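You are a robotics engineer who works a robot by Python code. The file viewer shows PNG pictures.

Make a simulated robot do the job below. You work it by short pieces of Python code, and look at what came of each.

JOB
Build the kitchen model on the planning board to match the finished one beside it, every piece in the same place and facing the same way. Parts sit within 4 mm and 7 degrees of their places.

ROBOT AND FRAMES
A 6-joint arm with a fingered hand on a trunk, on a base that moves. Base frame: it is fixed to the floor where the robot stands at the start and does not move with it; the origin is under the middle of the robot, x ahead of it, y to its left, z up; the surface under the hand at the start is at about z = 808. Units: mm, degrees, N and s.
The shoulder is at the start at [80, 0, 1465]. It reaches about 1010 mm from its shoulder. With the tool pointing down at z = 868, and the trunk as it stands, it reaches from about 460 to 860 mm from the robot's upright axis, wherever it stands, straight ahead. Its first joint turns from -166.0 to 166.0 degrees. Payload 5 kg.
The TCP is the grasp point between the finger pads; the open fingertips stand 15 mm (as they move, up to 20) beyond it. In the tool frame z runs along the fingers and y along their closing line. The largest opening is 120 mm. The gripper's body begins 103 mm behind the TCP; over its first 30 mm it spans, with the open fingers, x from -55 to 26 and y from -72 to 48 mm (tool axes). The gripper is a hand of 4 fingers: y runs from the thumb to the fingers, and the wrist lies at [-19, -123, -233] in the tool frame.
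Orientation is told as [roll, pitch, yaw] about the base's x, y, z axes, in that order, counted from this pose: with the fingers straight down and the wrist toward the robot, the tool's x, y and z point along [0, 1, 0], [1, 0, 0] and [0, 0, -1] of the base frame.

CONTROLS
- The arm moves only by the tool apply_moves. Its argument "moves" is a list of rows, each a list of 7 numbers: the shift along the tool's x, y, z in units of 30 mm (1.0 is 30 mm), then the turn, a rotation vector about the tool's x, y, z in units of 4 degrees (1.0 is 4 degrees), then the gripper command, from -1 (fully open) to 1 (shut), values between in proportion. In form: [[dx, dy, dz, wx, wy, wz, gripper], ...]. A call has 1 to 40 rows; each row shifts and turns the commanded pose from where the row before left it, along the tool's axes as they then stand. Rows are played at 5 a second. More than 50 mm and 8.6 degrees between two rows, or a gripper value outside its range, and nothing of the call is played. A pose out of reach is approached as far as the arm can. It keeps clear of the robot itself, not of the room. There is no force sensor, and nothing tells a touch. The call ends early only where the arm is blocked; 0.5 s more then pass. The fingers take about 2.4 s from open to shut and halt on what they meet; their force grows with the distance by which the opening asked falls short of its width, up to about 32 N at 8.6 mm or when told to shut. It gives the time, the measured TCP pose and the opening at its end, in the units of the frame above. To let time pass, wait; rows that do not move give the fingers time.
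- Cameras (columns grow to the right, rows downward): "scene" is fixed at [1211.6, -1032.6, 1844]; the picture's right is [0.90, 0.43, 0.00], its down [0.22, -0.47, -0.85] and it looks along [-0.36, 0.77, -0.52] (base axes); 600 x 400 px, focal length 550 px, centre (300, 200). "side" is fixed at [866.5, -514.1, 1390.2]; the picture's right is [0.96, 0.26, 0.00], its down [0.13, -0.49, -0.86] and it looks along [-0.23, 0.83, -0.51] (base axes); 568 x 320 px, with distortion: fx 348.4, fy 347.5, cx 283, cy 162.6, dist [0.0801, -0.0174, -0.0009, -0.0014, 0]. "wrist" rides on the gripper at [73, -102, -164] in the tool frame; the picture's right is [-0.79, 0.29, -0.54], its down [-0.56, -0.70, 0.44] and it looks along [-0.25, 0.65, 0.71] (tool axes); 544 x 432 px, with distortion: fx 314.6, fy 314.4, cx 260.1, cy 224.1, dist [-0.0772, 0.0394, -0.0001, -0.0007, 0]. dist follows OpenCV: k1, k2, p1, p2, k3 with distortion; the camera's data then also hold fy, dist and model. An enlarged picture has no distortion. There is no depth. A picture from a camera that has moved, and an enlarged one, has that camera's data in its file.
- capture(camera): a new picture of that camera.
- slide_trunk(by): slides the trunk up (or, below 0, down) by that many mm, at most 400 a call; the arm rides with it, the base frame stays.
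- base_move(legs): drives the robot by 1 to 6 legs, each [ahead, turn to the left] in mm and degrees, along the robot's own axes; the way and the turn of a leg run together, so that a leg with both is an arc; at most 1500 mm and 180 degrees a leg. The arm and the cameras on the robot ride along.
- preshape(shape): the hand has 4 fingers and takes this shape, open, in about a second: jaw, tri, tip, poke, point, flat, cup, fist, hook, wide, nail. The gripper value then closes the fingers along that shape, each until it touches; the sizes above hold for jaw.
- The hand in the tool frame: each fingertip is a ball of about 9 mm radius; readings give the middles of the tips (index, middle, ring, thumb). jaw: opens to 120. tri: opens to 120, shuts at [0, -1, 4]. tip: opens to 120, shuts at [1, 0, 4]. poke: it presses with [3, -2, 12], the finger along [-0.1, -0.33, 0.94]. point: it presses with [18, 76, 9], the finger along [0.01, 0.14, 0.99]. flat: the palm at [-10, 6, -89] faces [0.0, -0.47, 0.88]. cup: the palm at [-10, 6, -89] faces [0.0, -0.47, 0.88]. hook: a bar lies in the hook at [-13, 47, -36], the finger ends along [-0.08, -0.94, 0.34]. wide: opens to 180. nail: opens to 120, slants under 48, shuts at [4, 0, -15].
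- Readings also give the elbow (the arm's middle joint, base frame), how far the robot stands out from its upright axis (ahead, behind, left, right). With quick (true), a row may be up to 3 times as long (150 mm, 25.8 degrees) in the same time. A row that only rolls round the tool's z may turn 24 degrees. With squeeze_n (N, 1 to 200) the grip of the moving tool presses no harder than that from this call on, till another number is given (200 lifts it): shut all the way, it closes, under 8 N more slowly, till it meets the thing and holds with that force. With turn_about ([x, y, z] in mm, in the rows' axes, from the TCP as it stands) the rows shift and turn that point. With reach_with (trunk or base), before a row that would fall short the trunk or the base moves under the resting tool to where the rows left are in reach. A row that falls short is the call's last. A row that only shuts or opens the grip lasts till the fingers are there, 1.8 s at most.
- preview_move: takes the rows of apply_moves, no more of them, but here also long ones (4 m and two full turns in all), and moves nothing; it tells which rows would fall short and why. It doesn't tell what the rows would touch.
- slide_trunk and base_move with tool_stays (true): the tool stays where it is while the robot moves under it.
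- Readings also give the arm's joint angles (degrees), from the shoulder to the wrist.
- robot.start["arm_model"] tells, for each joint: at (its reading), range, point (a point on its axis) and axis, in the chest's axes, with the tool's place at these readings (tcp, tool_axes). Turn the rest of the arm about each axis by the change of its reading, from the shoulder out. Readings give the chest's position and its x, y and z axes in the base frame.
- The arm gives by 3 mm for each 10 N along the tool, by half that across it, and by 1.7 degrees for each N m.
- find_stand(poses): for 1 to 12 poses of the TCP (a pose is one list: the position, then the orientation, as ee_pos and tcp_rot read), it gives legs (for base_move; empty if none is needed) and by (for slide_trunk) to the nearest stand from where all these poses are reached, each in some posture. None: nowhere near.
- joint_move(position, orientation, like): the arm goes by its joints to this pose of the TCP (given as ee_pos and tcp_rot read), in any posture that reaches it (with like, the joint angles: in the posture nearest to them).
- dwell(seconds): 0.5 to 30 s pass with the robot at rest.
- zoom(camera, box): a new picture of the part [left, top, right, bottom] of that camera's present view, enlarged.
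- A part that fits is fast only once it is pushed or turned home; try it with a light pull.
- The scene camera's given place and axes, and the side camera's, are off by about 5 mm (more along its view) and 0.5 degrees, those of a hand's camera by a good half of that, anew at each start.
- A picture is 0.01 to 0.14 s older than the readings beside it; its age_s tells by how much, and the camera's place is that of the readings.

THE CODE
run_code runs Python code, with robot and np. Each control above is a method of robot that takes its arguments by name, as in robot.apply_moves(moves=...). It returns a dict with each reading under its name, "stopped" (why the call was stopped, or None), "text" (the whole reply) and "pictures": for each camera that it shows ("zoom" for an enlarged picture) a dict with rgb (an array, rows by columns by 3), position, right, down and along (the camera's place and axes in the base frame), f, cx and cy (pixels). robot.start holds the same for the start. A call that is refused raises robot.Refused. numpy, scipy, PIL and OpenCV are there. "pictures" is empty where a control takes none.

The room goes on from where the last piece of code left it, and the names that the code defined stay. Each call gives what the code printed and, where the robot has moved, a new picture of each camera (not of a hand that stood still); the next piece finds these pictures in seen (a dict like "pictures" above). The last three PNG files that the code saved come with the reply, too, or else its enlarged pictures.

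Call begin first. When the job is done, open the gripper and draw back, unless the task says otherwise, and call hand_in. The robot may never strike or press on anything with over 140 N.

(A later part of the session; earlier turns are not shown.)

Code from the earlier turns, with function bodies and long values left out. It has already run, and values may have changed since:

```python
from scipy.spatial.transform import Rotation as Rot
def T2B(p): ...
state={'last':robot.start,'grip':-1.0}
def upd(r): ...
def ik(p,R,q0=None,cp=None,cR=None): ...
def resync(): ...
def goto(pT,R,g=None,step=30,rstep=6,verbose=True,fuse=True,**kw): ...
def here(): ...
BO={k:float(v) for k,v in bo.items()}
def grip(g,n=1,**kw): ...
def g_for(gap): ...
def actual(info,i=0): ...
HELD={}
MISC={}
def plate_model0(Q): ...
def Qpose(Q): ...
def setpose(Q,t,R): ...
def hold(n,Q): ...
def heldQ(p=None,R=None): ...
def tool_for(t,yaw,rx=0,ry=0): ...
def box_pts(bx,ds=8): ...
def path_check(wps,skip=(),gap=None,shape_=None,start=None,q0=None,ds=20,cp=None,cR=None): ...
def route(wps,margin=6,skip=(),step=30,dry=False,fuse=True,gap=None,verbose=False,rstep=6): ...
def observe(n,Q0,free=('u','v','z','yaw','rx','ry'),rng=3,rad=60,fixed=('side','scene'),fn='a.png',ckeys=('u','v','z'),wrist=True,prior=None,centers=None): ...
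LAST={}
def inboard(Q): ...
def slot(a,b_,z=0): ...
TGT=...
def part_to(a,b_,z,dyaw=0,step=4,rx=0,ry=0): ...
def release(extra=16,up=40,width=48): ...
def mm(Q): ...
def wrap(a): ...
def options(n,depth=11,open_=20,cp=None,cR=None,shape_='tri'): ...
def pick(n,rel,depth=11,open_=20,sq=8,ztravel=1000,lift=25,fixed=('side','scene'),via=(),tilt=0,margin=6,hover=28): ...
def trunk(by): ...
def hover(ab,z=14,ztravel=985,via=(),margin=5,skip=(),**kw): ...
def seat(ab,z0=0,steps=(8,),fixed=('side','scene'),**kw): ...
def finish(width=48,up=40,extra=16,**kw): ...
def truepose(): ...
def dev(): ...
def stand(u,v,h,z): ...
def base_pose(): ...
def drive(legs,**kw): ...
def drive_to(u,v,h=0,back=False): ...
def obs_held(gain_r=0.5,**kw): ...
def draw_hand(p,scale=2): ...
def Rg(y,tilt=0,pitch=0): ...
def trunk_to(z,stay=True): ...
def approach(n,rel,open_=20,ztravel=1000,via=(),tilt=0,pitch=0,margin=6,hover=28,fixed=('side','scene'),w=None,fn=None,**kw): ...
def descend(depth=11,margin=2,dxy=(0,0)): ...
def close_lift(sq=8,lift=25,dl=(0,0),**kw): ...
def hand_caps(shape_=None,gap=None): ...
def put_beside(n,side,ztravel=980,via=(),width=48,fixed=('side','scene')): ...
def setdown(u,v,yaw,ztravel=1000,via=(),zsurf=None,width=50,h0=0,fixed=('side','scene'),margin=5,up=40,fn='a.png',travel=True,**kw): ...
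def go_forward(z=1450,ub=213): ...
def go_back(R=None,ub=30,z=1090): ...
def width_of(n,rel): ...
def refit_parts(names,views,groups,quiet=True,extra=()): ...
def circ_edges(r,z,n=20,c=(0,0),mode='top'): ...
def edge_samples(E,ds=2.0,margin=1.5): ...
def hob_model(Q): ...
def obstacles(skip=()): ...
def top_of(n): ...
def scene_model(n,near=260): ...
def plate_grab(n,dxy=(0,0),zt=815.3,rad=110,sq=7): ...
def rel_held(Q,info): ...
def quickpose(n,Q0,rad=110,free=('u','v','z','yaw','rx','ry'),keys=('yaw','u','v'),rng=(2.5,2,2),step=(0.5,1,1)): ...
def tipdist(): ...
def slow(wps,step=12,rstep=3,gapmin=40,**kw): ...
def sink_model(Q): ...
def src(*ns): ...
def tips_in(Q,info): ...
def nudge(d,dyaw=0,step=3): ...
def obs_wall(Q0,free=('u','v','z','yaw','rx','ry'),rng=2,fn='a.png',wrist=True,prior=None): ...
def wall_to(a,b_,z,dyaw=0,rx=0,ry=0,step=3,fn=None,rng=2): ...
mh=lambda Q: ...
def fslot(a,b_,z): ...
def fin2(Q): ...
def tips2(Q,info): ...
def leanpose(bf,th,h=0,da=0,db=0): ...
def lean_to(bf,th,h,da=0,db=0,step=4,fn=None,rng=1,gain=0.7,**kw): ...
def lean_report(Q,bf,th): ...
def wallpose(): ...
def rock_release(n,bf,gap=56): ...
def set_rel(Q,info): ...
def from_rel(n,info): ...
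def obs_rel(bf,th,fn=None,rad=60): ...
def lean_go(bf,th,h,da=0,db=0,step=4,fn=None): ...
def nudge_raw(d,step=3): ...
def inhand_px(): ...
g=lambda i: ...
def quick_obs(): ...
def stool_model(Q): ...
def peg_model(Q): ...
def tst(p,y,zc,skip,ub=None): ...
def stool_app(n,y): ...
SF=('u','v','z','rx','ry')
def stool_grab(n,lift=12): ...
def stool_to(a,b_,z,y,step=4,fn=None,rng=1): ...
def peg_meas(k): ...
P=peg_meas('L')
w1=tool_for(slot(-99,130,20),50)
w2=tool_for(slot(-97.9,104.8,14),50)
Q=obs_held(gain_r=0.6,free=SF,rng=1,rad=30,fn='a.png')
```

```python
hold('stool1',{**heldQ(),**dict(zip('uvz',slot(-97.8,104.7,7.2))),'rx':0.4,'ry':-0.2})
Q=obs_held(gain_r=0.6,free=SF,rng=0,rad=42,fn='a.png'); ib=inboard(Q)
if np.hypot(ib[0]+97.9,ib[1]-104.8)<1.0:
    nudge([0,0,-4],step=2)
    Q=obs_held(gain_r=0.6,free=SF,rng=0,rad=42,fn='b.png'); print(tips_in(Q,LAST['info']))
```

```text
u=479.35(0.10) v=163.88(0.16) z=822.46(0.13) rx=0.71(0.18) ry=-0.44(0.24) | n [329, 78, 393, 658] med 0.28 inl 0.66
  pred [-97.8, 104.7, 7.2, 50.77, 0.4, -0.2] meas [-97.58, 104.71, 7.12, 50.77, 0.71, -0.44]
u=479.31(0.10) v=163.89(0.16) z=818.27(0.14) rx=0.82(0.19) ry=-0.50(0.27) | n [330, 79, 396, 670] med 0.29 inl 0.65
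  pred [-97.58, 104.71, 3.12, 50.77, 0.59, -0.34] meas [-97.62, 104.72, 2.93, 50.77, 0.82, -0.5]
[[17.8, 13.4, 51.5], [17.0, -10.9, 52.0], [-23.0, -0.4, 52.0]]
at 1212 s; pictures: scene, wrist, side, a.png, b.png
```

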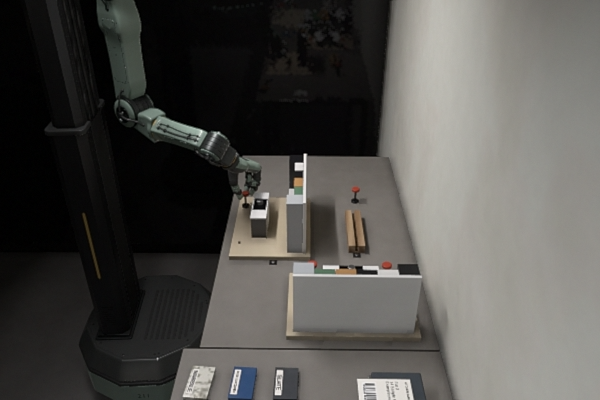

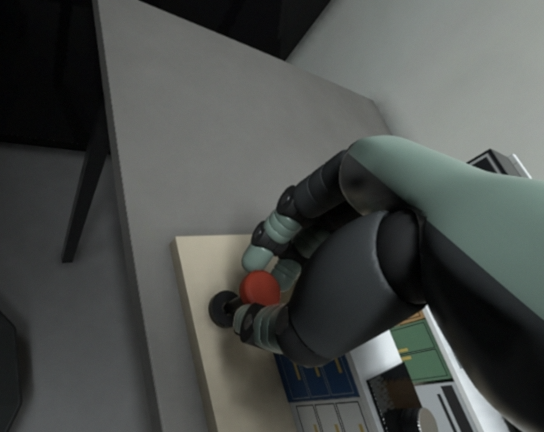

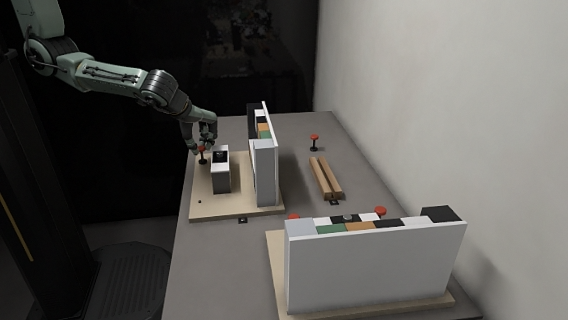

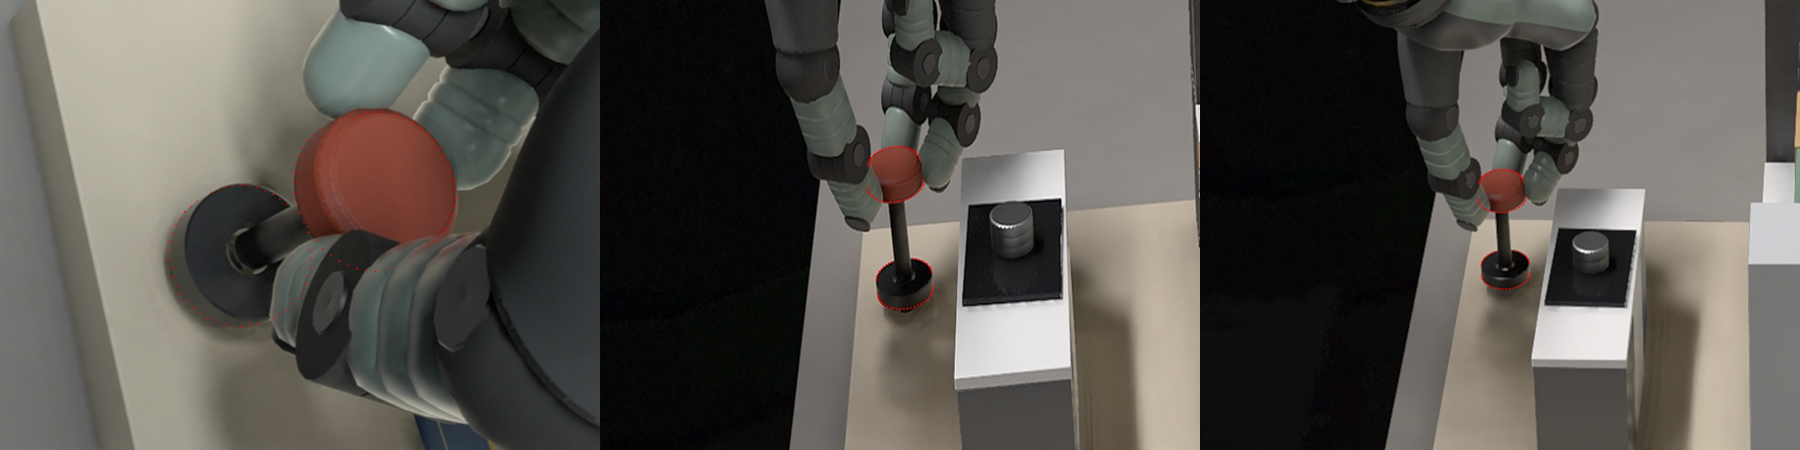

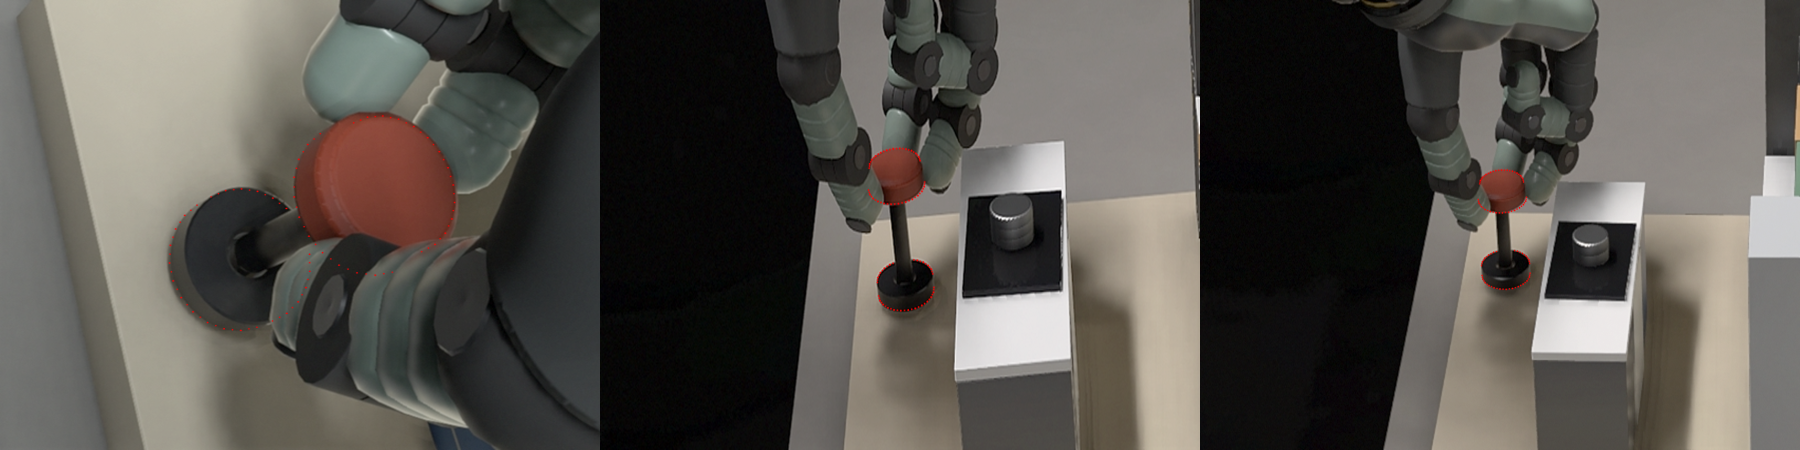

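```python
nudge([0,0,-3.2],step=1.6)
Q=obs_held(gain_r=0.6,free=SF,rng=0,rad=42,fn='a.png'); print(tips_in(Q,LAST['info']))
```

```text
u=479.21(0.11) v=162.60(0.17) z=816.63(0.13) rx=0.43(0.18) ry=-0.43(0.23) | n [262, 81, 407, 672] med 0.29 inl 0.65
  pred [-97.62, 104.72, -0.27, 50.77, 0.73, -0.44] meas [-97.7, 103.43, 1.29, 50.77, 0.43, -0.43]
[[17.0, 11.6, 50.0], [18.1, -11.3, 51.0], [-22.2, -1.2, 50.6]]
at 1214 s; pictures: scene, wrist, side, a.png
```

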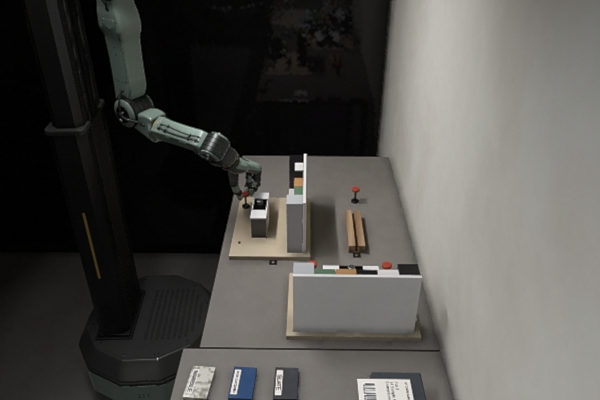

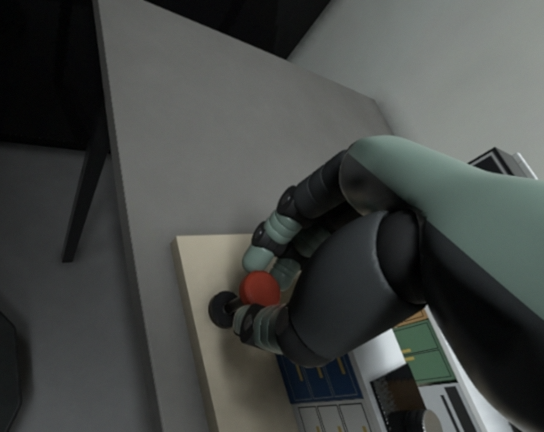

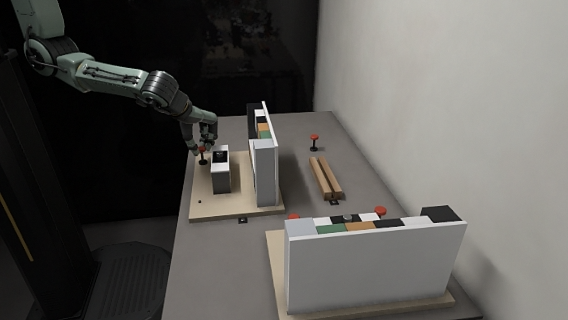

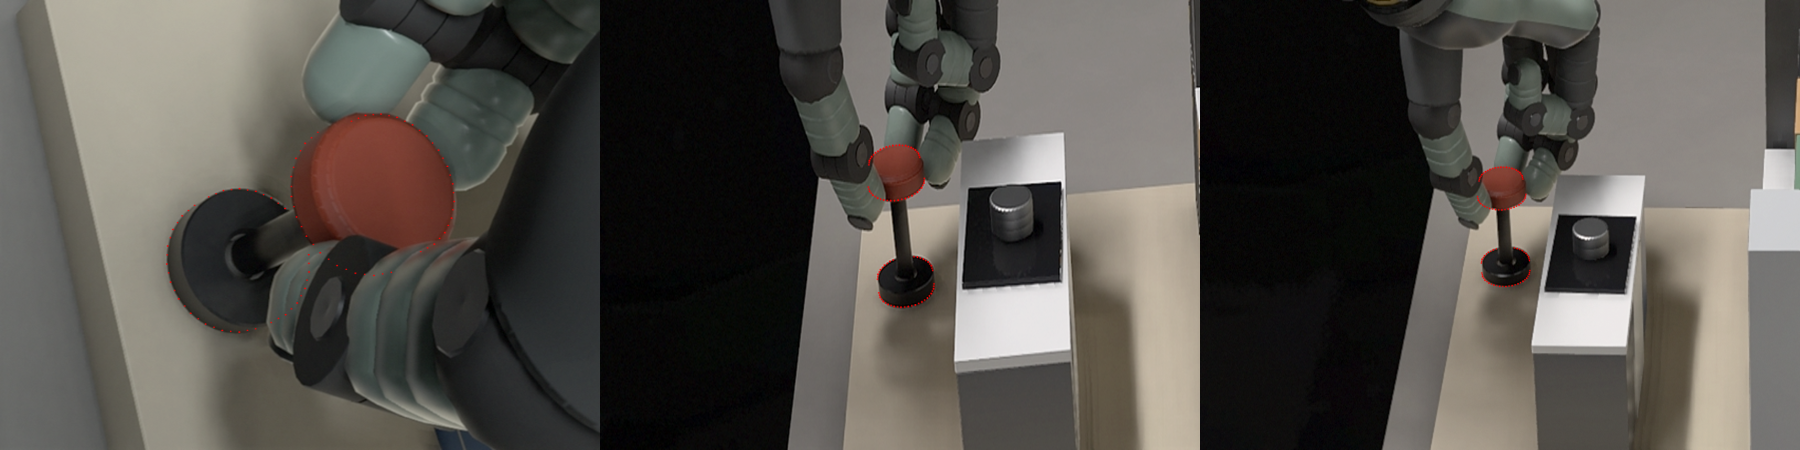

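```python
print(here(), state['last']['finger_gap'])
MISC['stool1'].update(dict(zip('uvz',slot(-97.8,104.6,0))),rx=0,ry=0); HELD.clear()
grip(g_for(30)); grip(g_for(44))
p_,R_=here(); print(route([(p_+[0,0,50],R_)],dry=True,skip=('stool1',)))
goto(p_+[0,0,15],R_,step=5,fuse=False); goto(p_+[0,0,45],R_,step=10,fuse=False); upd(robot.dwell(seconds=0.5))
Q,info=observe('stool1',MISC['stool1'],free=SF,rng=0,rad=42); print(inboard(Q))
```

```text
(array([480. , 163.4, 870.9]), array([[-1. ,  0.3,  0. ],
       [ 0.3,  1. ,  0. ],
       [-0. ,  0. , -1. ]])) 19.9
route {'e': 0.0, 'dq': np.float64(4.2), 'clear': [(34.8, 'hand', 'itop', 0), (36.0, 'hand', 'blue', 0), (54.1, 'hand', 'hob_0', 0), (64.7, 'hand', 'white', 0)], 'q': array([ 36.2,  -7.9,   0. , 105.6,  38.3, -91.9, -80.1]), 'q6': (np.float64(-91.9), np.float64(-88.6)), 'elb': np.float64(101.3)}
True
at [479.1 162.4 887.8] err [-0.9 -1.   1.9] rot [-0.25, -0.12, -0.09] gap 41.5 q [ 36.2  -8.    0.   99.9  38.2 -87.1 -83.8]
at [478.2 163.1 915.6] err [-1.8 -0.4 -0.3] rot [-0.26, 0.02, -0.09] gap 41.5 q [ 36.2  -8.2   0.  105.   38.1 -90.9 -80.7]
u=479.34(0.08) v=164.36(0.13) z=815.65(0.10) rx=0.28(0.14) ry=0.11(0.14) | n [476, 94, 419, 692] med 0.32 inl 0.64
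[-97.6, 105.19, 0.31, 50.77, 0.28, 0.11]
at 1219 s; pictures: scene, wrist, side, a.png
```

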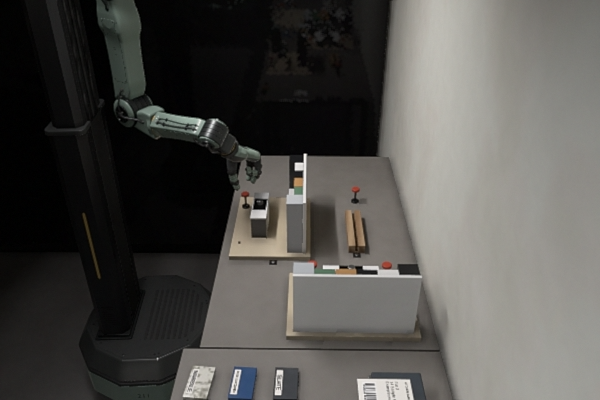

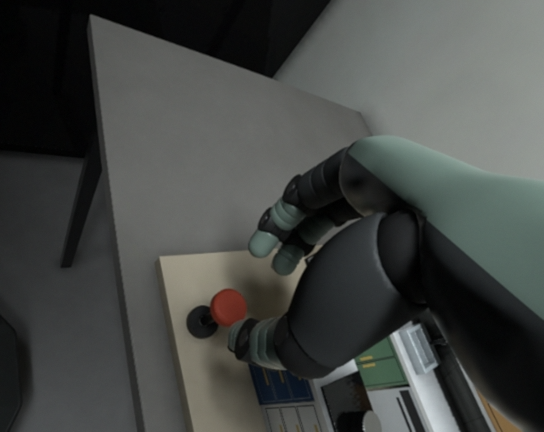

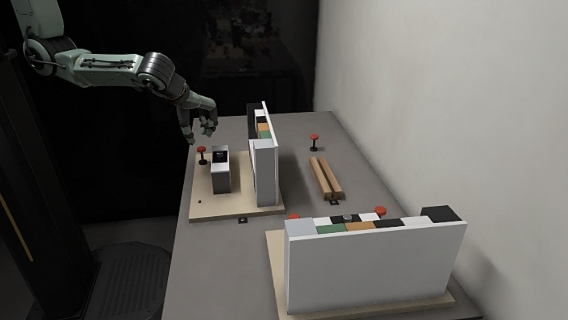

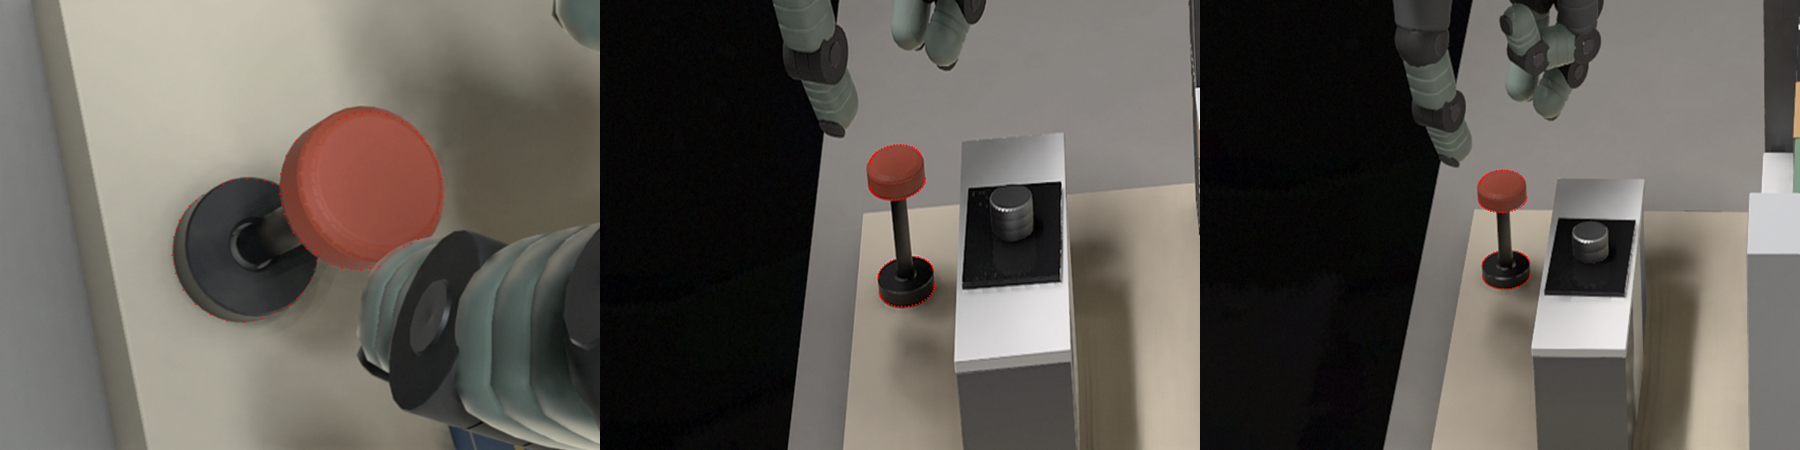

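```python
MISC['stool1'].update(Q); MISC['stool1'].update(z=BO['z'],rx=0,ry=0)
print(MISC['stool2'])
```

```text
{'rs': 13.6, 'ch': 1.3, 'H': 55.2, 'st': 9.2, 'rb': 13.7, 'hb': 6.0, 'yaw': 0, 'rx': 0, 'ry': 0, 'd': 27.2, 'w': 27.2, 'u': np.float64(861.5343934912283), 'v': np.float64(224.15147921732918), 'z': 800, 'top': 55.2}
at 1219 s; pictures: none, as the robot has not moved
```

```python
cp0=np.array(state['last']['chest position']); print(cp0)
S=MISC['stool2']
A=[((500,260,940),Rg(30)),((560,370,940),Rg(10))]
c=path_check(A); print(c)
for tz in (1400,1450,1480):
  for y in (-25,-40,-10):
    cp=cp0.copy(); cp[2]=tz
    q,e,_=ik(T2B(A[-1][0]),A[-1][1],c['q'],cp,None)
    W=[((720,380,940),Rg(0)),((860,330,930),Rg(y)),((S['u'],S['v'],900),Rg(y)),((S['u'],S['v'],854.6),Rg(y))]
    print(tz,y,round(e,1),path_check(W,skip=('stool2',),start=(np.array(A[-1][0],float),A[-1][1]),q0=q,cp=cp))
```

```text
[ -40.8  231.5 1551.7]
{'e': 0.0, 'dq': np.float64(9.1), 'clear': [(36.1, 'hand', 'stool1_1', 0), (36.4, 'hand', 'stool1_3', 0), (36.5, 'hand', 'stool1_5', 0), (37.3, 'hand', 'stool1_0', 0)], 'q': array([-15.3,  -8.7,   0. , 110.2,  -5.4, -64.8,   8.8]), 'q6': (np.float64(-87.4), np.float64(-64.3)), 'elb': np.float64(107.7)}
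1400 -25 0.0 {'e': 0.0, 'dq': np.float64(6.2), 'clear': [(40.1, 'hand', 'table', 3), (42.2, 'arm', 'tblack', 3), (42.7, 'arm', 'wall0', 3), (64.6, 'hand', 'wall0', 3)], 'q': array([  0.1,  34. ,   0. ,  63.1, -18. , -64.5,  30.7]), 'q6': (np.float64(-91.5), np.float64(-64.5)), 'elb': np.float64(63.1)}
1400 -40 0.0 {'e': 0.0, 'dq': np.float64(8.2), 'clear': [(40.1, 'hand', 'table', 3), (58.1, 'arm', 'tblack', 3), (58.4, 'arm', 'wall0', 3), (60.5, 'hand', 'holder', 3)], 'q': array([ -2.6,  36.8,   0. ,  58.1, -27.2, -69.3,  49.3]), 'q6': (np.float64(-91.5), np.float64(-69.3)), 'elb': np.float64(58.1)}
1400 -10 0.0 {'e': 0.0, 'dq': np.float64(5.3), 'clear': [(33.3, 'arm', 'tblack', 3), (33.6, 'arm', 'wall0', 3), (40.1, 'hand', 'table', 3), (53.2, 'hand', 'wall0', 3)], 'q': array([  3.2,  33. ,   0. ,  64.8,  -6.6, -61.3,  10.8]), 'q6': (np.float64(-91.5), np.float64(-61.3)), 'elb': np.float64(64.8)}
1450 -25 0.0 {'e': 0.0, 'dq': np.float64(6.7), 'clear': [(40.1, 'hand', 'table', 3), (51.7, 'arm', 'wall0', 3), (55.9, 'arm', 'tblack', 3), (64.6, 'hand', 'wall0', 3)], 'q': array([  0.1,  34.6,   0. ,  53.5, -19.7, -56.1,  34. ]), 'q6': (np.float64(-82.5), np.float64(-56.1)), 'elb': np.float64(53.5)}
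1450 -40 0.0 {'e': 0.0, 'dq': np.float64(9.0), 'clear': [(40.1, 'hand', 'table', 3), (60.5, 'hand', 'holder', 3), (68.5, 'arm', 'wall0', 3), (71.5, 'arm', 'tblack', 3)], 'q': array([ -2.6,  38. ,   0. ,  47.5, -29.3, -61. ,  54.2]), 'q6': (np.float64(-82.5), np.float64(-61.0)), 'elb': np.float64(47.5)}
1450 -10 0.0 {'e': 0.0, 'dq': np.float64(5.7), 'clear': [(40.1, 'hand', 'table', 3), (41.2, 'arm', 'wall0', 3), (46.2, 'arm', 'tblack', 3), (53.2, 'hand', 'wall0', 3)], 'q': array([  3.2,  33.5,   0. ,  55.5,  -7.2, -52.6,  12.1]), 'q6': (np.float64(-82.5), np.float64(-52.6)), 'elb': np.float64(55.5)}
1480 -25 0.0 {'e': 0.0, 'dq': np.float64(7.2), 'clear': [(40.1, 'hand', 'table', 3), (55.4, 'arm', 'wall0', 3), (60.4, 'arm', 'tblack', 3), (64.6, 'hand', 'wall0', 3)], 'q': array([  0.1,  36. ,   0. ,  46. , -21.3, -50.2,  36.7]), 'q6': (np.float64(-77.2), np.float64(-50.2)), 'elb': np.float64(46.0)}
1480 -40 0.0 {'e': 0.0, 'dq': np.float64(9.8), 'clear': [(40.1, 'hand', 'table', 3), (60.5, 'hand', 'holder', 3), (74.2, 'arm', 'wall0', 3), (79.2, 'arm', 'tblack', 3)], 'q': array([ -2.6,  40. ,   0. ,  38.5, -31.5, -55. ,  58.3]), 'q6': (np.float64(-77.2), np.float64(-55.0)), 'elb': np.float64(38.5)}
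1480 -10 0.0 {'e': 0.0, 'dq': np.float64(6.0), 'clear': [(40.1, 'hand', 'table', 3), (45.1, 'arm', 'wall0', 3), (50.1, 'arm', 'tblack', 3), (53.2, 'hand', 'wall0', 3)], 'q': array([  3.2,  34.7,   0. ,  48.3,  -7.9, -46.7,  13.1]), 'q6': (np.float64(-77.2), np.float64(-46.7)), 'elb': np.float64(48.3)}
at 1219 s; pictures: none, as the robot has not moved
```

```python
route(A,margin=20,step=25)
trunk_to(1465)
y=-40
W=[((720,380,940),Rg(0)),((860,330,930),Rg(y)),((S['u'],S['v'],905),Rg(y))]
route(W,margin=20,step=25,verbose=True); upd(robot.dwell(seconds=0.5))
S['yaw']=y
Q,info=observe('stool2',S,free=('u','v'),ckeys=('u','v'),rng=2,rad=50); print(actual(info)[0]-here()[0])
```

```text
at [560.1 369.3 940.2] err [ 0.1 -0.7  0.2] rot [0.0, 0.0, -0.2] gap 41.6 q [-15.4  -8.8   0.  110.1  -5.5 -64.8   9. ]
chest [-40.3, 231.5, 1467.3] tcp [559.  368.3 941.1] [-15.2, -6.3, 0.0, 122.3, -4.8, -79.2, 7.4]
route {'e': 0.0, 'dq': np.float64(9.4), 'clear': [(39.2, 'hand', 'stool2_1', 2), (39.5, 'hand', 'stool2_3', 2), (39.7, 'hand', 'stool2_5', 2), (42.2, 'hand', 'stool2_0', 2)], 'q': array([ -2.6,  36.9,   0. ,  55.1, -27.8, -66.7,  50.7]), 'q6': (np.float64(-79.4), np.float64(-66.7)), 'elb': np.float64(53.3)}
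at [861.6 223.2 904.7] err [ 0.1 -1.  -0.3] rot [0.06, 0.08, -0.1] gap 41.6 q [ -2.6  36.8   0.   54.9 -27.7 -66.7  50.9]
u=861.60(0.12) v=224.41(0.15) | n [162, 28, 364, 283] med 0.26 inl 0.70
[-0.7  0.  -0.1]
at 1230 s; pictures: scene, wrist, side, a.png
```

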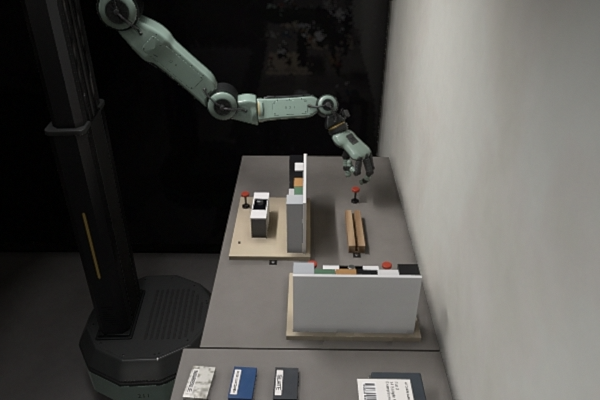

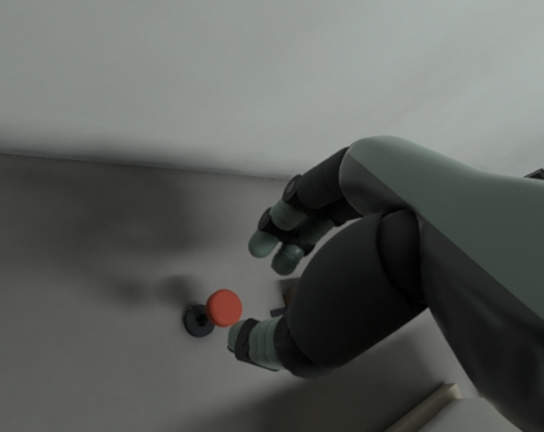

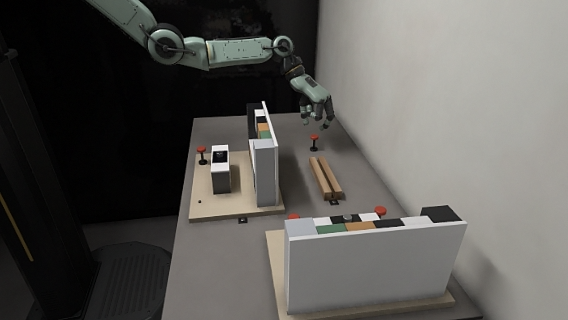

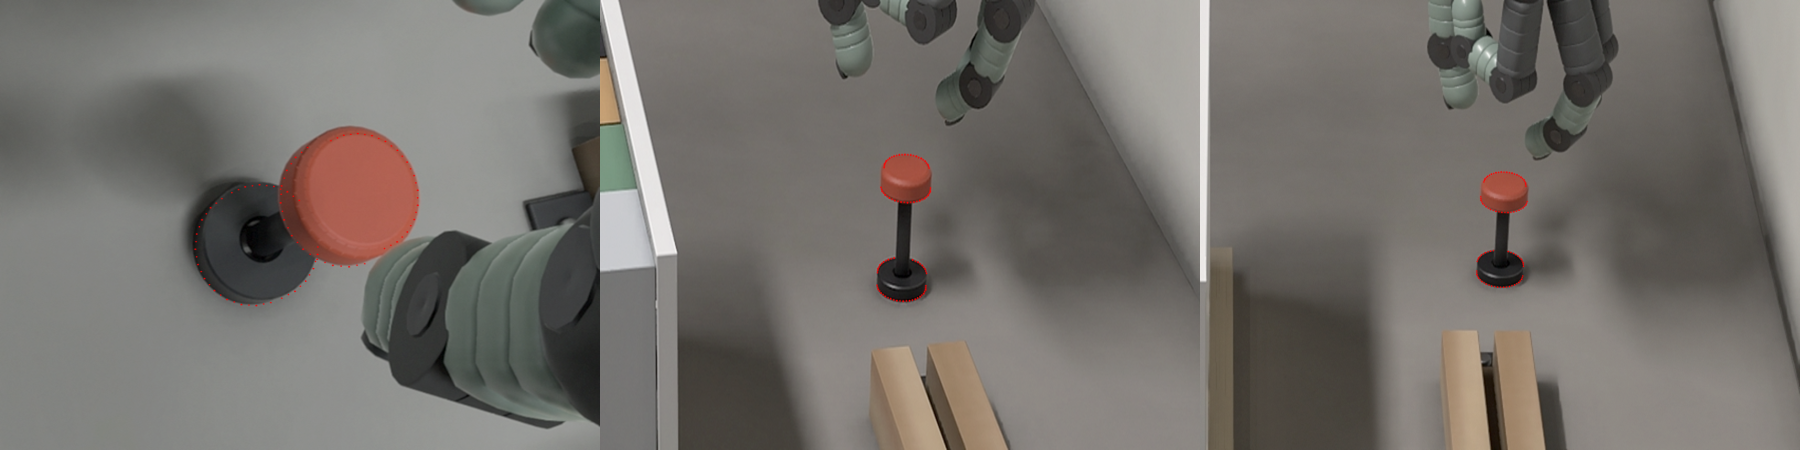

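```python
stool_app('stool2',-40)
```

```text
at [860.  222.8 885.3] err [-1.6 -1.3  0.3] rot [-0.08, 0.06, -0.2] gap 41.6 q [ -2.6  37.3   0.   50.9 -28.7 -63.6  52.8]
u=861.57(0.12) v=224.45(0.15) | n [122, 31, 364, 280] med 0.25 inl 0.72
off [-0.3 -1.2 -0.2]
at [861.4 226.2 862.3] err [-0.4  1.  -0.4] rot [-0.08, 0.06, -0.2] gap 41.6 q [ -2.8  38.6   0.   44.6 -30.1 -59.2  55.8]
u=861.57(0.12) v=224.46(0.17) | n [68, 31, 363, 275] med 0.26 inl 0.74
off [-0.4 -0.1 -0.7] [[31.5, 11.9, 57.1], [29.8, -11.1, 57.2], [-32.3, 0.3, 58.0]]
at [861.4 224.4 853.9] err [-0.5 -0.2 -1.2] rot [-0.08, 0.06, -0.1] gap 41.6 q [ -2.7  39.1   0.   42.3 -30.6 -57.7  56.7]
u=861.55(0.14) v=224.47(0.18) | n [37, 29, 357, 271] med 0.24 inl 0.76
[[32.4, 10.9, 49.0], [30.7, -12.2, 49.1], [-31.5, -0.7, 49.9]]
at 1234 s; pictures: scene, wrist, side, a.png
```

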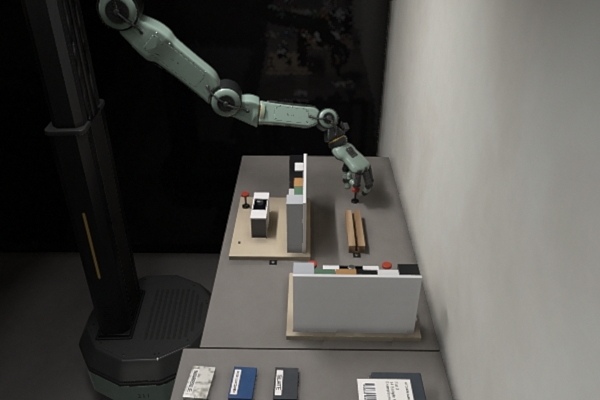

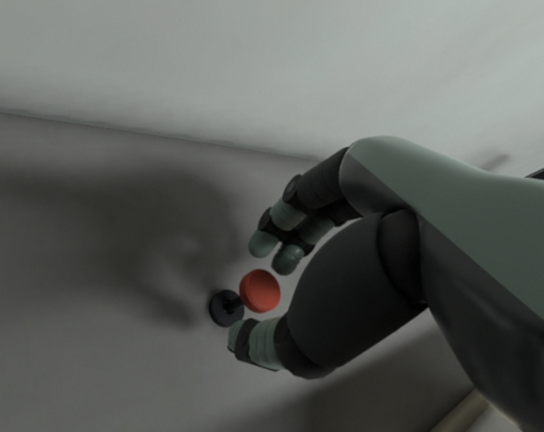

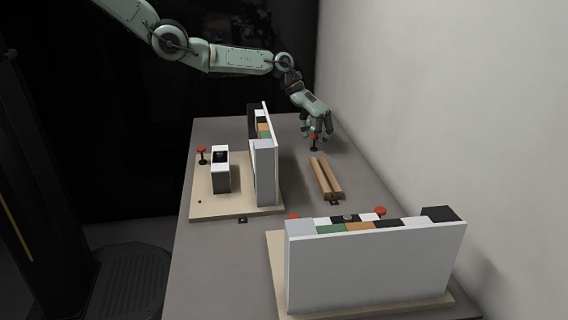

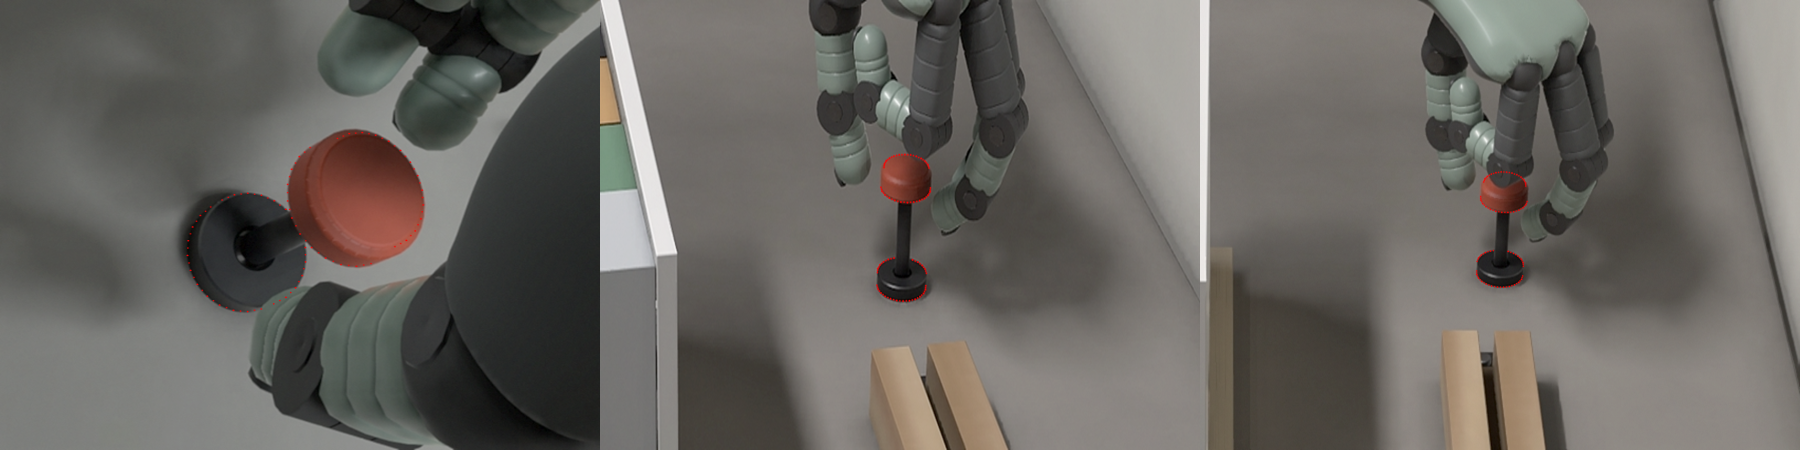

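```python
Q=stool_grab('stool2')
```

```text
19.2 [[12.7, 19.0, 4.4], [-12.4, 17.8, 4.3], [-33.1, -6.9, -73.2], [0.5, -20.7, 4.0]]
u=860.92(0.16) v=225.68(0.46) z=812.98(0.27) rx=0.98(0.19) ry=2.04(0.28) | n [43, 19, 354, 242] med 0.24 inl 0.77
  pred [283.77, 170.43, -3.34, -39.23, 0.0, 0.0] meas [283.13, 171.63, -2.36, -39.23, 0.98, 2.04]
[[19.0, 11.2, 49.3], [17.6, -10.7, 50.2], [-21.2, 0.3, 49.5]] 19.2
at 1238 s; pictures: scene, wrist, side, a.png
```

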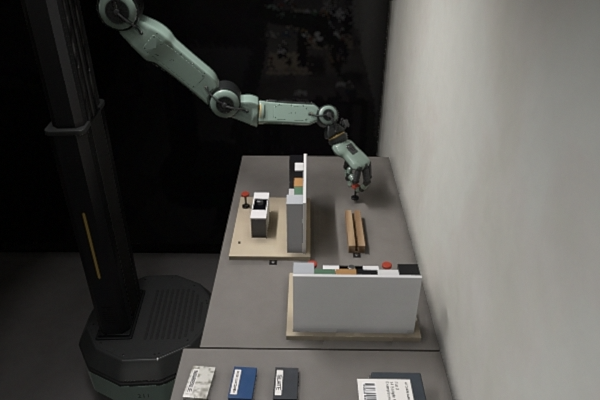

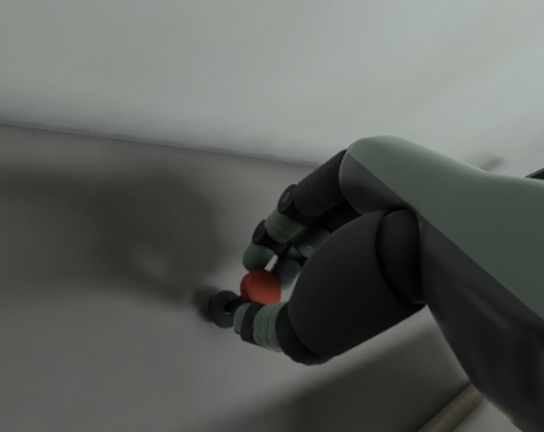

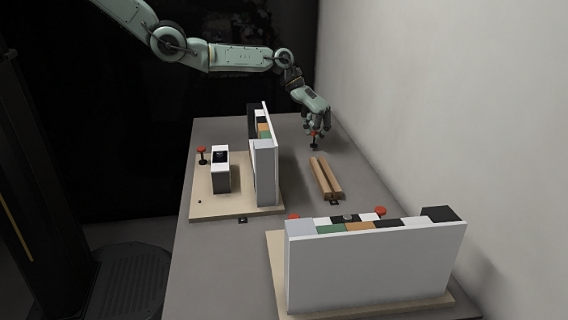

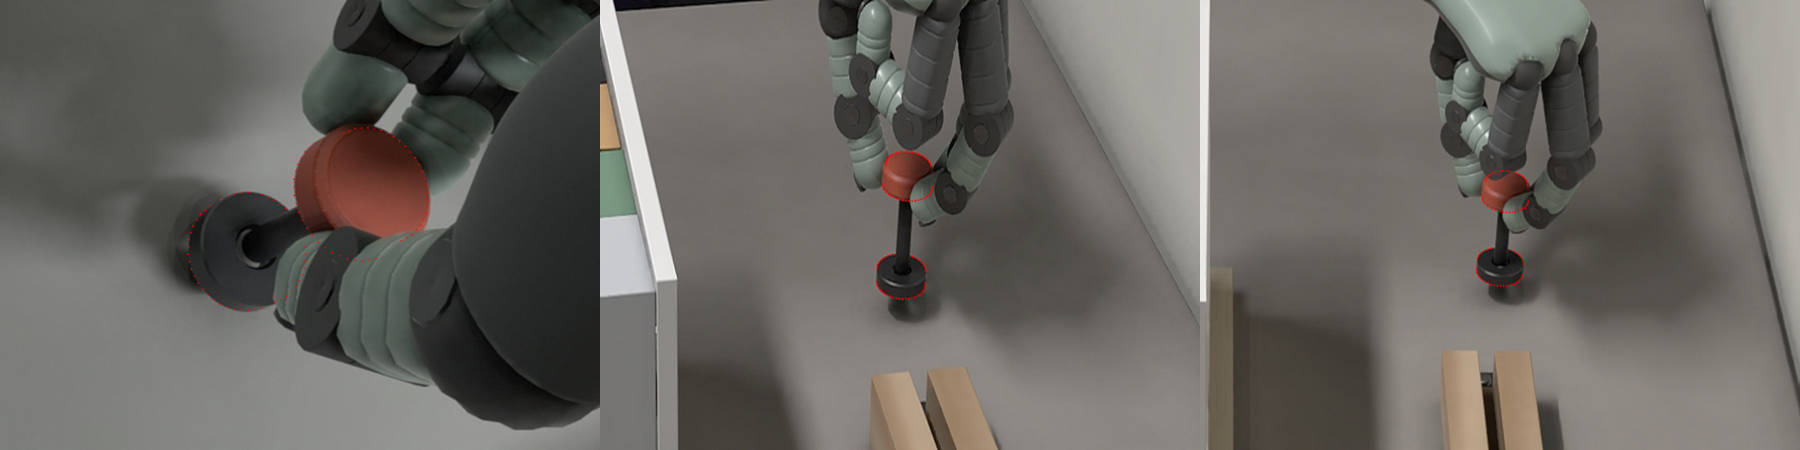

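```python
B1=[((861,290,885),Rg(-40)),((850,340,890),Rg(-30)),((720,380,900),Rg(0)),((560,370,910),Rg(0))]
c=path_check(B1); print(c)
for tz in (1465,1500,1550):
  for y in (-60,-50):
    cp=cp0.copy(); cp[2]=tz
    q,e,_=ik(T2B(B1[-1][0]),B1[-1][1],c['q'],cp,None)
    W=[((490,290,950),Rg(0)),((480,160,955),Rg(-15)),((475,40,945),Rg(-45)),tool_for(slot(-100,-140,25),y),tool_for(slot(-98.1,-105.3,12),y),tool_for(slot(-98.1,-105.3,1),y)]
    print(tz,y,round(e,1),path_check(W,start=(np.array(B1[-1][0],float),B1[-1][1]),q0=q,cp=cp))
```

```text
{'e': 0.0, 'dq': np.float64(8.9), 'clear': [(18.9, 'held', 'table', 0), (58.6, 'hand', 'table', 0), (91.9, 'hand', 'holder', 0), (94.7, 'hand', 'wall0', 0)], 'q': array([-19.3,  -7.1,   0. , 117.9, -13.5, -76.2,  21.2]), 'q6': (np.float64(-76.2), np.float64(-61.9)), 'elb': np.float64(46.9)}
1465 -60 0.0 {'e': 0.0, 'dq': np.float64(5.9), 'clear': [(1.4, 'held', 'board', 5), (16.8, 'held', 'table', 5), (21.1, 'hand', 'itop', 3), (23.7, 'held', 'itop', 2)], 'q': array([ 36.3,  -9.8,   0. , 113.4, -18.3, -68.9,  27.4]), 'q6': (np.float64(-81.2), np.float64(-68.9)), 'elb': np.float64(113.4)}
1465 -50 0.0 {'e': 0.0, 'dq': np.float64(5.6), 'clear': [(1.4, 'held', 'board', 5), (16.8, 'held', 'table', 5), (20.2, 'hand', 'itop', 3), (23.7, 'held', 'itop', 2)], 'q': array([ 40.6, -10.6,   0. , 114.1,  -9.2, -65.5,  12.8]), 'q6': (np.float64(-81.2), np.float64(-65.5)), 'elb': np.float64(114.1)}
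1500 -60 0.0 {'e': 0.0, 'dq': np.float64(6.2), 'clear': [(1.4, 'held', 'board', 5), (16.8, 'held', 'table', 5), (21.1, 'hand', 'itop', 3), (23.7, 'held', 'itop', 2)], 'q': array([ 36.3, -10.2,   0. , 107.8, -19.1, -63.3,  29.4]), 'q6': (np.float64(-74.8), np.float64(-63.3)), 'elb': np.float64(107.8)}
1500 -50 0.0 {'e': 0.0, 'dq': np.float64(6.0), 'clear': [(1.4, 'held', 'board', 5), (16.8, 'held', 'table', 5), (20.2, 'hand', 'itop', 3), (23.7, 'held', 'itop', 2)], 'q': array([ 40.6, -10.9,   0. , 108.5,  -9.7, -59.6,  13.9]), 'q6': (np.float64(-74.8), np.float64(-59.6)), 'elb': np.float64(108.5)}
1550 -60 0.0 {'e': 0.0, 'dq': np.float64(6.9), 'clear': [(1.4, 'held', 'board', 5), (16.8, 'held', 'table', 5), (21.1, 'hand', 'itop', 3), (23.7, 'held', 'itop', 2)], 'q': array([ 36.3,  -9.8,   0. ,  99.1, -20.8, -55.4,  32.7]), 'q6': (np.float64(-66.3), np.float64(-55.4)), 'elb': np.float64(99.1)}
1550 -50 0.0 {'e': 0.0, 'dq': np.float64(6.7), 'clear': [(1.4, 'held', 'board', 5), (16.8, 'held', 'table', 5), (20.2, 'hand', 'itop', 3), (23.7, 'held', 'itop', 2)], 'q': array([ 40.6, -10.5,   0. ,  99.8, -10.8, -51.4,  15.7]), 'q6': (np.float64(-66.3), np.float64(-51.4)), 'elb': np.float64(99.8)}
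at 1238 s; pictures: none, as the robot has not moved
```

```python
slow(B1,step=14,gapmin=12,margin=10)
y=-60
W=[((490,290,955),Rg(0)),((478,160,960),Rg(-15)),((468,40,955),Rg(-45)),tool_for(slot(-102,-120,60),y),tool_for(slot(-100,-140,22),y)]
slow(W,step=12,gapmin=12,margin=10); upd(robot.dwell(seconds=0.7))
Q=obs_held(gain_r=0.8,free=SF,rng=2,rad=42,fn='a.png'); print(tips_in(Q,LAST['info']))
P=peg_meas('R')
```

```text
at [860.8 291.2 884.9] err [-0.2  1.2 -0.1] rot [-0.08, 0.06, -0.1] gap 19.2 q [ -8.7  39.8   0.   46.1 -31.5 -64.7  60. ]
at [848.7 342.5 891.1] err [-1.3  2.5  1.1] rot [-0.36, -0.02, -0.1] gap 19.2 q [-12.1  36.5   0.   53.1 -28.4 -64.5  51.4]
at [719.1 382.4 898.8] err [-0.9  2.4 -1.2] rot [-0.1, -0.0, 0.1] gap 19.2 q [-13.3  13.9   0.   90.9 -10.3 -69.2  16.6]
at [561.1 368.6 908.4] err [ 1.1 -1.4 -1.6] rot [-0.2, 0.1, -0.1] gap 19.2 q [-19.1  -7.    0.  117.4 -13.4 -75.8  21.1]
!! off by [12.8 13.  -7.9] t: 1247.7
ee_pos: [327.6, 487.1, 947.1]
tcp_rot: [-0.1, 0.1, 24.9]
finger_gap: 19.2
shape: tri
fingertips: [[11.5, 19.5, 5.4], [-10.5, 18.1, 4.9], [-32.3, -6.3, -74.9], [0.5, -20.7, 4.0]]
joint angles: [-9.7, -16.6, 0.0, 132.3, -7.6, -79.5, 11.4]
elbow: [-32.1, 220.0, 1066.7]
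out of reach, approached as far as the arm can: row 9 (row 9: the arm would meet the robot's body; short by 9.0 mm and 0.0 degrees)
joints allow a turn about the tool's z of: [60.0, -90.0]
trunk travel left (down, up): [-746.0, 94.0]
robot x, y, heading: [-40.7, 230.9, 27.9]
stands out: [509.0, 296.0, 338.0, 338.0]
chest 
at [502.8 303.  947.1] err [12.8 13.  -7.9] rot [-0.1, 0.1, -0.1] gap 19.2 q [ -9.7 -16.6   0.  132.3  -7.6 -79.5  11.4]
Traceback (most recent call last):
  File "code208", line 4, in <module>
    slow(W,step=12,gapmin=12,margin=10); upd(robot.dwell(seconds=0.7))
    ~~~~^^^^^^^^^^^^^^^^^^^^^^^^^^^^^^^
  File "code91", line 4, in slow
    route([w],step=step,rstep=rstep,**kw)
    ~~~~~^^^^^^^^^^^^^^^^^^^^^^^^^^^^^^^^
  File "code32", line 53, in route
    if r.get('stopped') or np.linalg.norm(np.array(r['ee_pos'])-T2B(p))>8: raise RuntimeError('move fell short')
                                                                           ^^^^^^^^^^^^^^^^^^^^^^^^^^^^^^^^^^^^^
RuntimeError: move fell short
at 1248 s; pictures: scene, wrist, side
```

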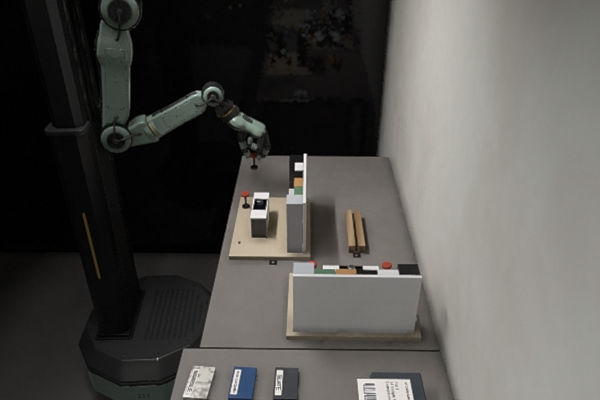

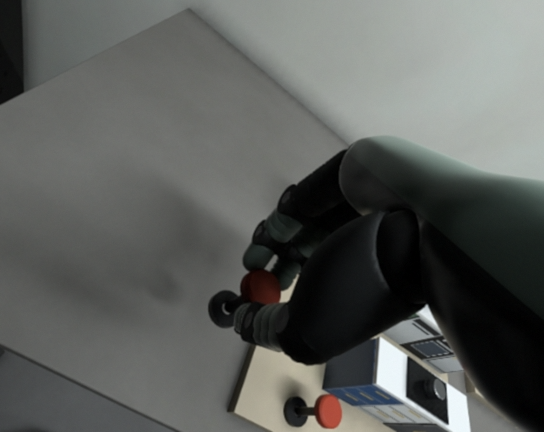

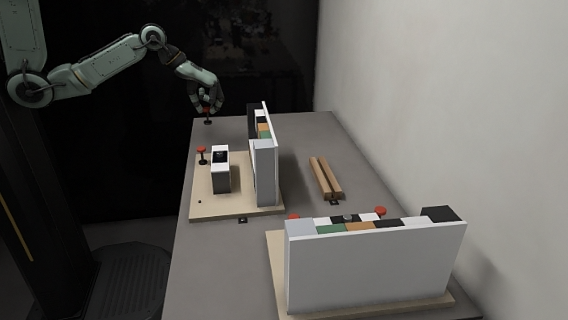

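```python
def qtrace(wps,cp=None,start=None,q0=None):
    p0,Ra=start or here(); q=np.array(q0 if q0 is not None else state['last']['joint angles']); out=[]
    for p1,Rb in wps:
        p1=np.array(p1,float); rv=Rot.from_matrix(Ra.T@Rb).as_rotvec(); m=[]
        for i in range(1,7):
            q,e,pts=ik(T2B(p0+(p1-p0)*i/6),Ra@Rot.from_rotvec(rv*i/6).as_matrix(),q,cp,None); m.append(q[1])
        out.append(round(min(m),1)); p0,Ra=p1,Rb
    return out
y=-60
W=[((535,300,990),Rg(-10)),((535,160,1000),Rg(-30)),((525,20,1000),Rg(-45)),((480,-70,975),Rg(y)),tool_for(slot(-102,-135,60),y),tool_for(slot(-100,-140,22),y)]
for tz in (1465,1500,1550):
    cp=cp0.copy(); cp[2]=tz
    q,e,_=ik(T2B(here()[0]),here()[1],np.array(state['last']['joint angles']),cp,None)
    print(tz,q,qtrace(W,cp,q0=q),path_check(W,q0=q,cp=cp))
```

```text
1465 [ -9.8 -16.1   0.  132.7  -7.8 -80.4  11.4] [np.float64(-14.9), np.float64(-8.7), np.float64(-7.0), np.float64(-2.6), np.float64(-6.1), np.float64(-6.8)] {'e': 0.0, 'dq': np.float64(6.5), 'clear': [(22.4, 'held', 'board', 5), (37.8, 'held', 'table', 5), (38.3, 'held', 'hob_1', 2), (41.0, 'held', 'itop', 3)], 'q': array([ 41.7,  -6.8,   0. , 114. , -14.7, -71. ,  21. ]), 'q6': (np.float64(-93.1), np.float64(-71.0)), 'elb': np.float64(114.0)}
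1500 [ -9.8 -17.8   0.  127.7  -8.  -73.9  12.3] [np.float64(-16.7), np.float64(-11.2), np.float64(-9.6), np.float64(-5.0), np.float64(-7.3), np.float64(-7.5)] {'e': 0.0, 'dq': np.float64(6.3), 'clear': [(22.4, 'held', 'board', 5), (37.8, 'held', 'table', 5), (38.3, 'held', 'hob_1', 2), (41.0, 'held', 'itop', 3)], 'q': array([ 41.7,  -7.4,   0. , 108.8, -15.3, -65.3,  22.6]), 'q6': (np.float64(-86.5), np.float64(-65.3)), 'elb': np.float64(108.8)}
1550 [ -9.8 -18.9   0.  120.1  -8.4 -65.2  13.7] [np.float64(-18.1), np.float64(-13.7), np.float64(-12.2), np.float64(-7.5), np.float64(-8.2), np.float64(-8.1)] {'e': 0.0, 'dq': np.float64(7.0), 'clear': [(22.4, 'held', 'board', 5), (37.8, 'held', 'table', 5), (38.3, 'held', 'hob_1', 2), (41.0, 'held', 'itop', 3)], 'q': array([ 41.7,  -7.5,   0. , 100.5, -16.5, -57.2,  25.3]), 'q6': (np.float64(-77.5), np.float64(-57.2)), 'elb': np.float64(100.5)}
at 1248 s; pictures: none, as the robot has not moved
```

```python
resync()
slow(W,step=12,gapmin=12,margin=10); upd(robot.dwell(seconds=0.7))
Q=obs_held(gain_r=0.8,free=SF,rng=2,rad=42,fn='a.png'); print(tips_in(Q,LAST['info']))
P=peg_meas('R')
```

```text
at [534.3 301.6 989.8] err [-0.7  1.6 -0.2] rot [-0.03, -0.2, 0.2] gap 19.2 q [-12.3  -8.8   0.  133.5 -14.8 -90.2  20.3]
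at [535.5 159.4 998.5] err [ 0.5 -0.6 -1.5] rot [-0.1, -0.17, 0.1] gap 19.2 q [  8.1  -7.9   0.  134.4 -14.5 -91.8  19.6]
at [523.7  18.8 999.6] err [-1.3 -1.2 -0.4] rot [-0.35, 0.07, -0.0] gap 19.2 q [ 28.7  -2.7   0.  129.5 -11.5 -91.2  15. ]
at [479.6 -70.7 971.8] err [-0.4 -0.7 -3.2] rot [0.01, -0.22, 0.0] gap 19.2 q [ 41.   -2.6   0.  124.2 -12.8 -86.6  18.6]
at [473.  -74.7 928.4] err [ 0.9  0.3 -1.1] rot [0.33, 0.1, 0.07] gap 19.2 q [ 41.2  -6.1   0.  119.3 -14.3 -77.1  19.9]
at [473.4 -80.1 888.8] err [-0.6 -0.  -2.7] rot [0.33, 0.1, 0.07] gap 19.2 q [ 41.8  -6.8   0.  113.3 -14.4 -70.6  20.9]
u=473.64(0.09) v=-81.14(0.09) z=835.33(0.10) rx=-0.04(0.15) ry=0.56(0.22) | n [856, 84, 295, 568] med 0.32 inl 0.63
  pred [-100.1, -139.96, 21.61, -59.22, 0.01, 0.05] meas [-100.0, -140.36, 19.99, -59.22, -0.04, 0.56]
[[18.6, 11.1, 49.5], [17.2, -10.9, 50.3], [-21.6, 0.1, 49.4]]
u=475.55(0.07) v=-46.28(0.05) | n [13, 4, 4] med 0.92 inl 0.19
peg [-98.56, -105.48, 0.0, 0.77, 0.0, 0.0]
at 1260 s; pictures: scene, wrist, side, a.png, b.png
```

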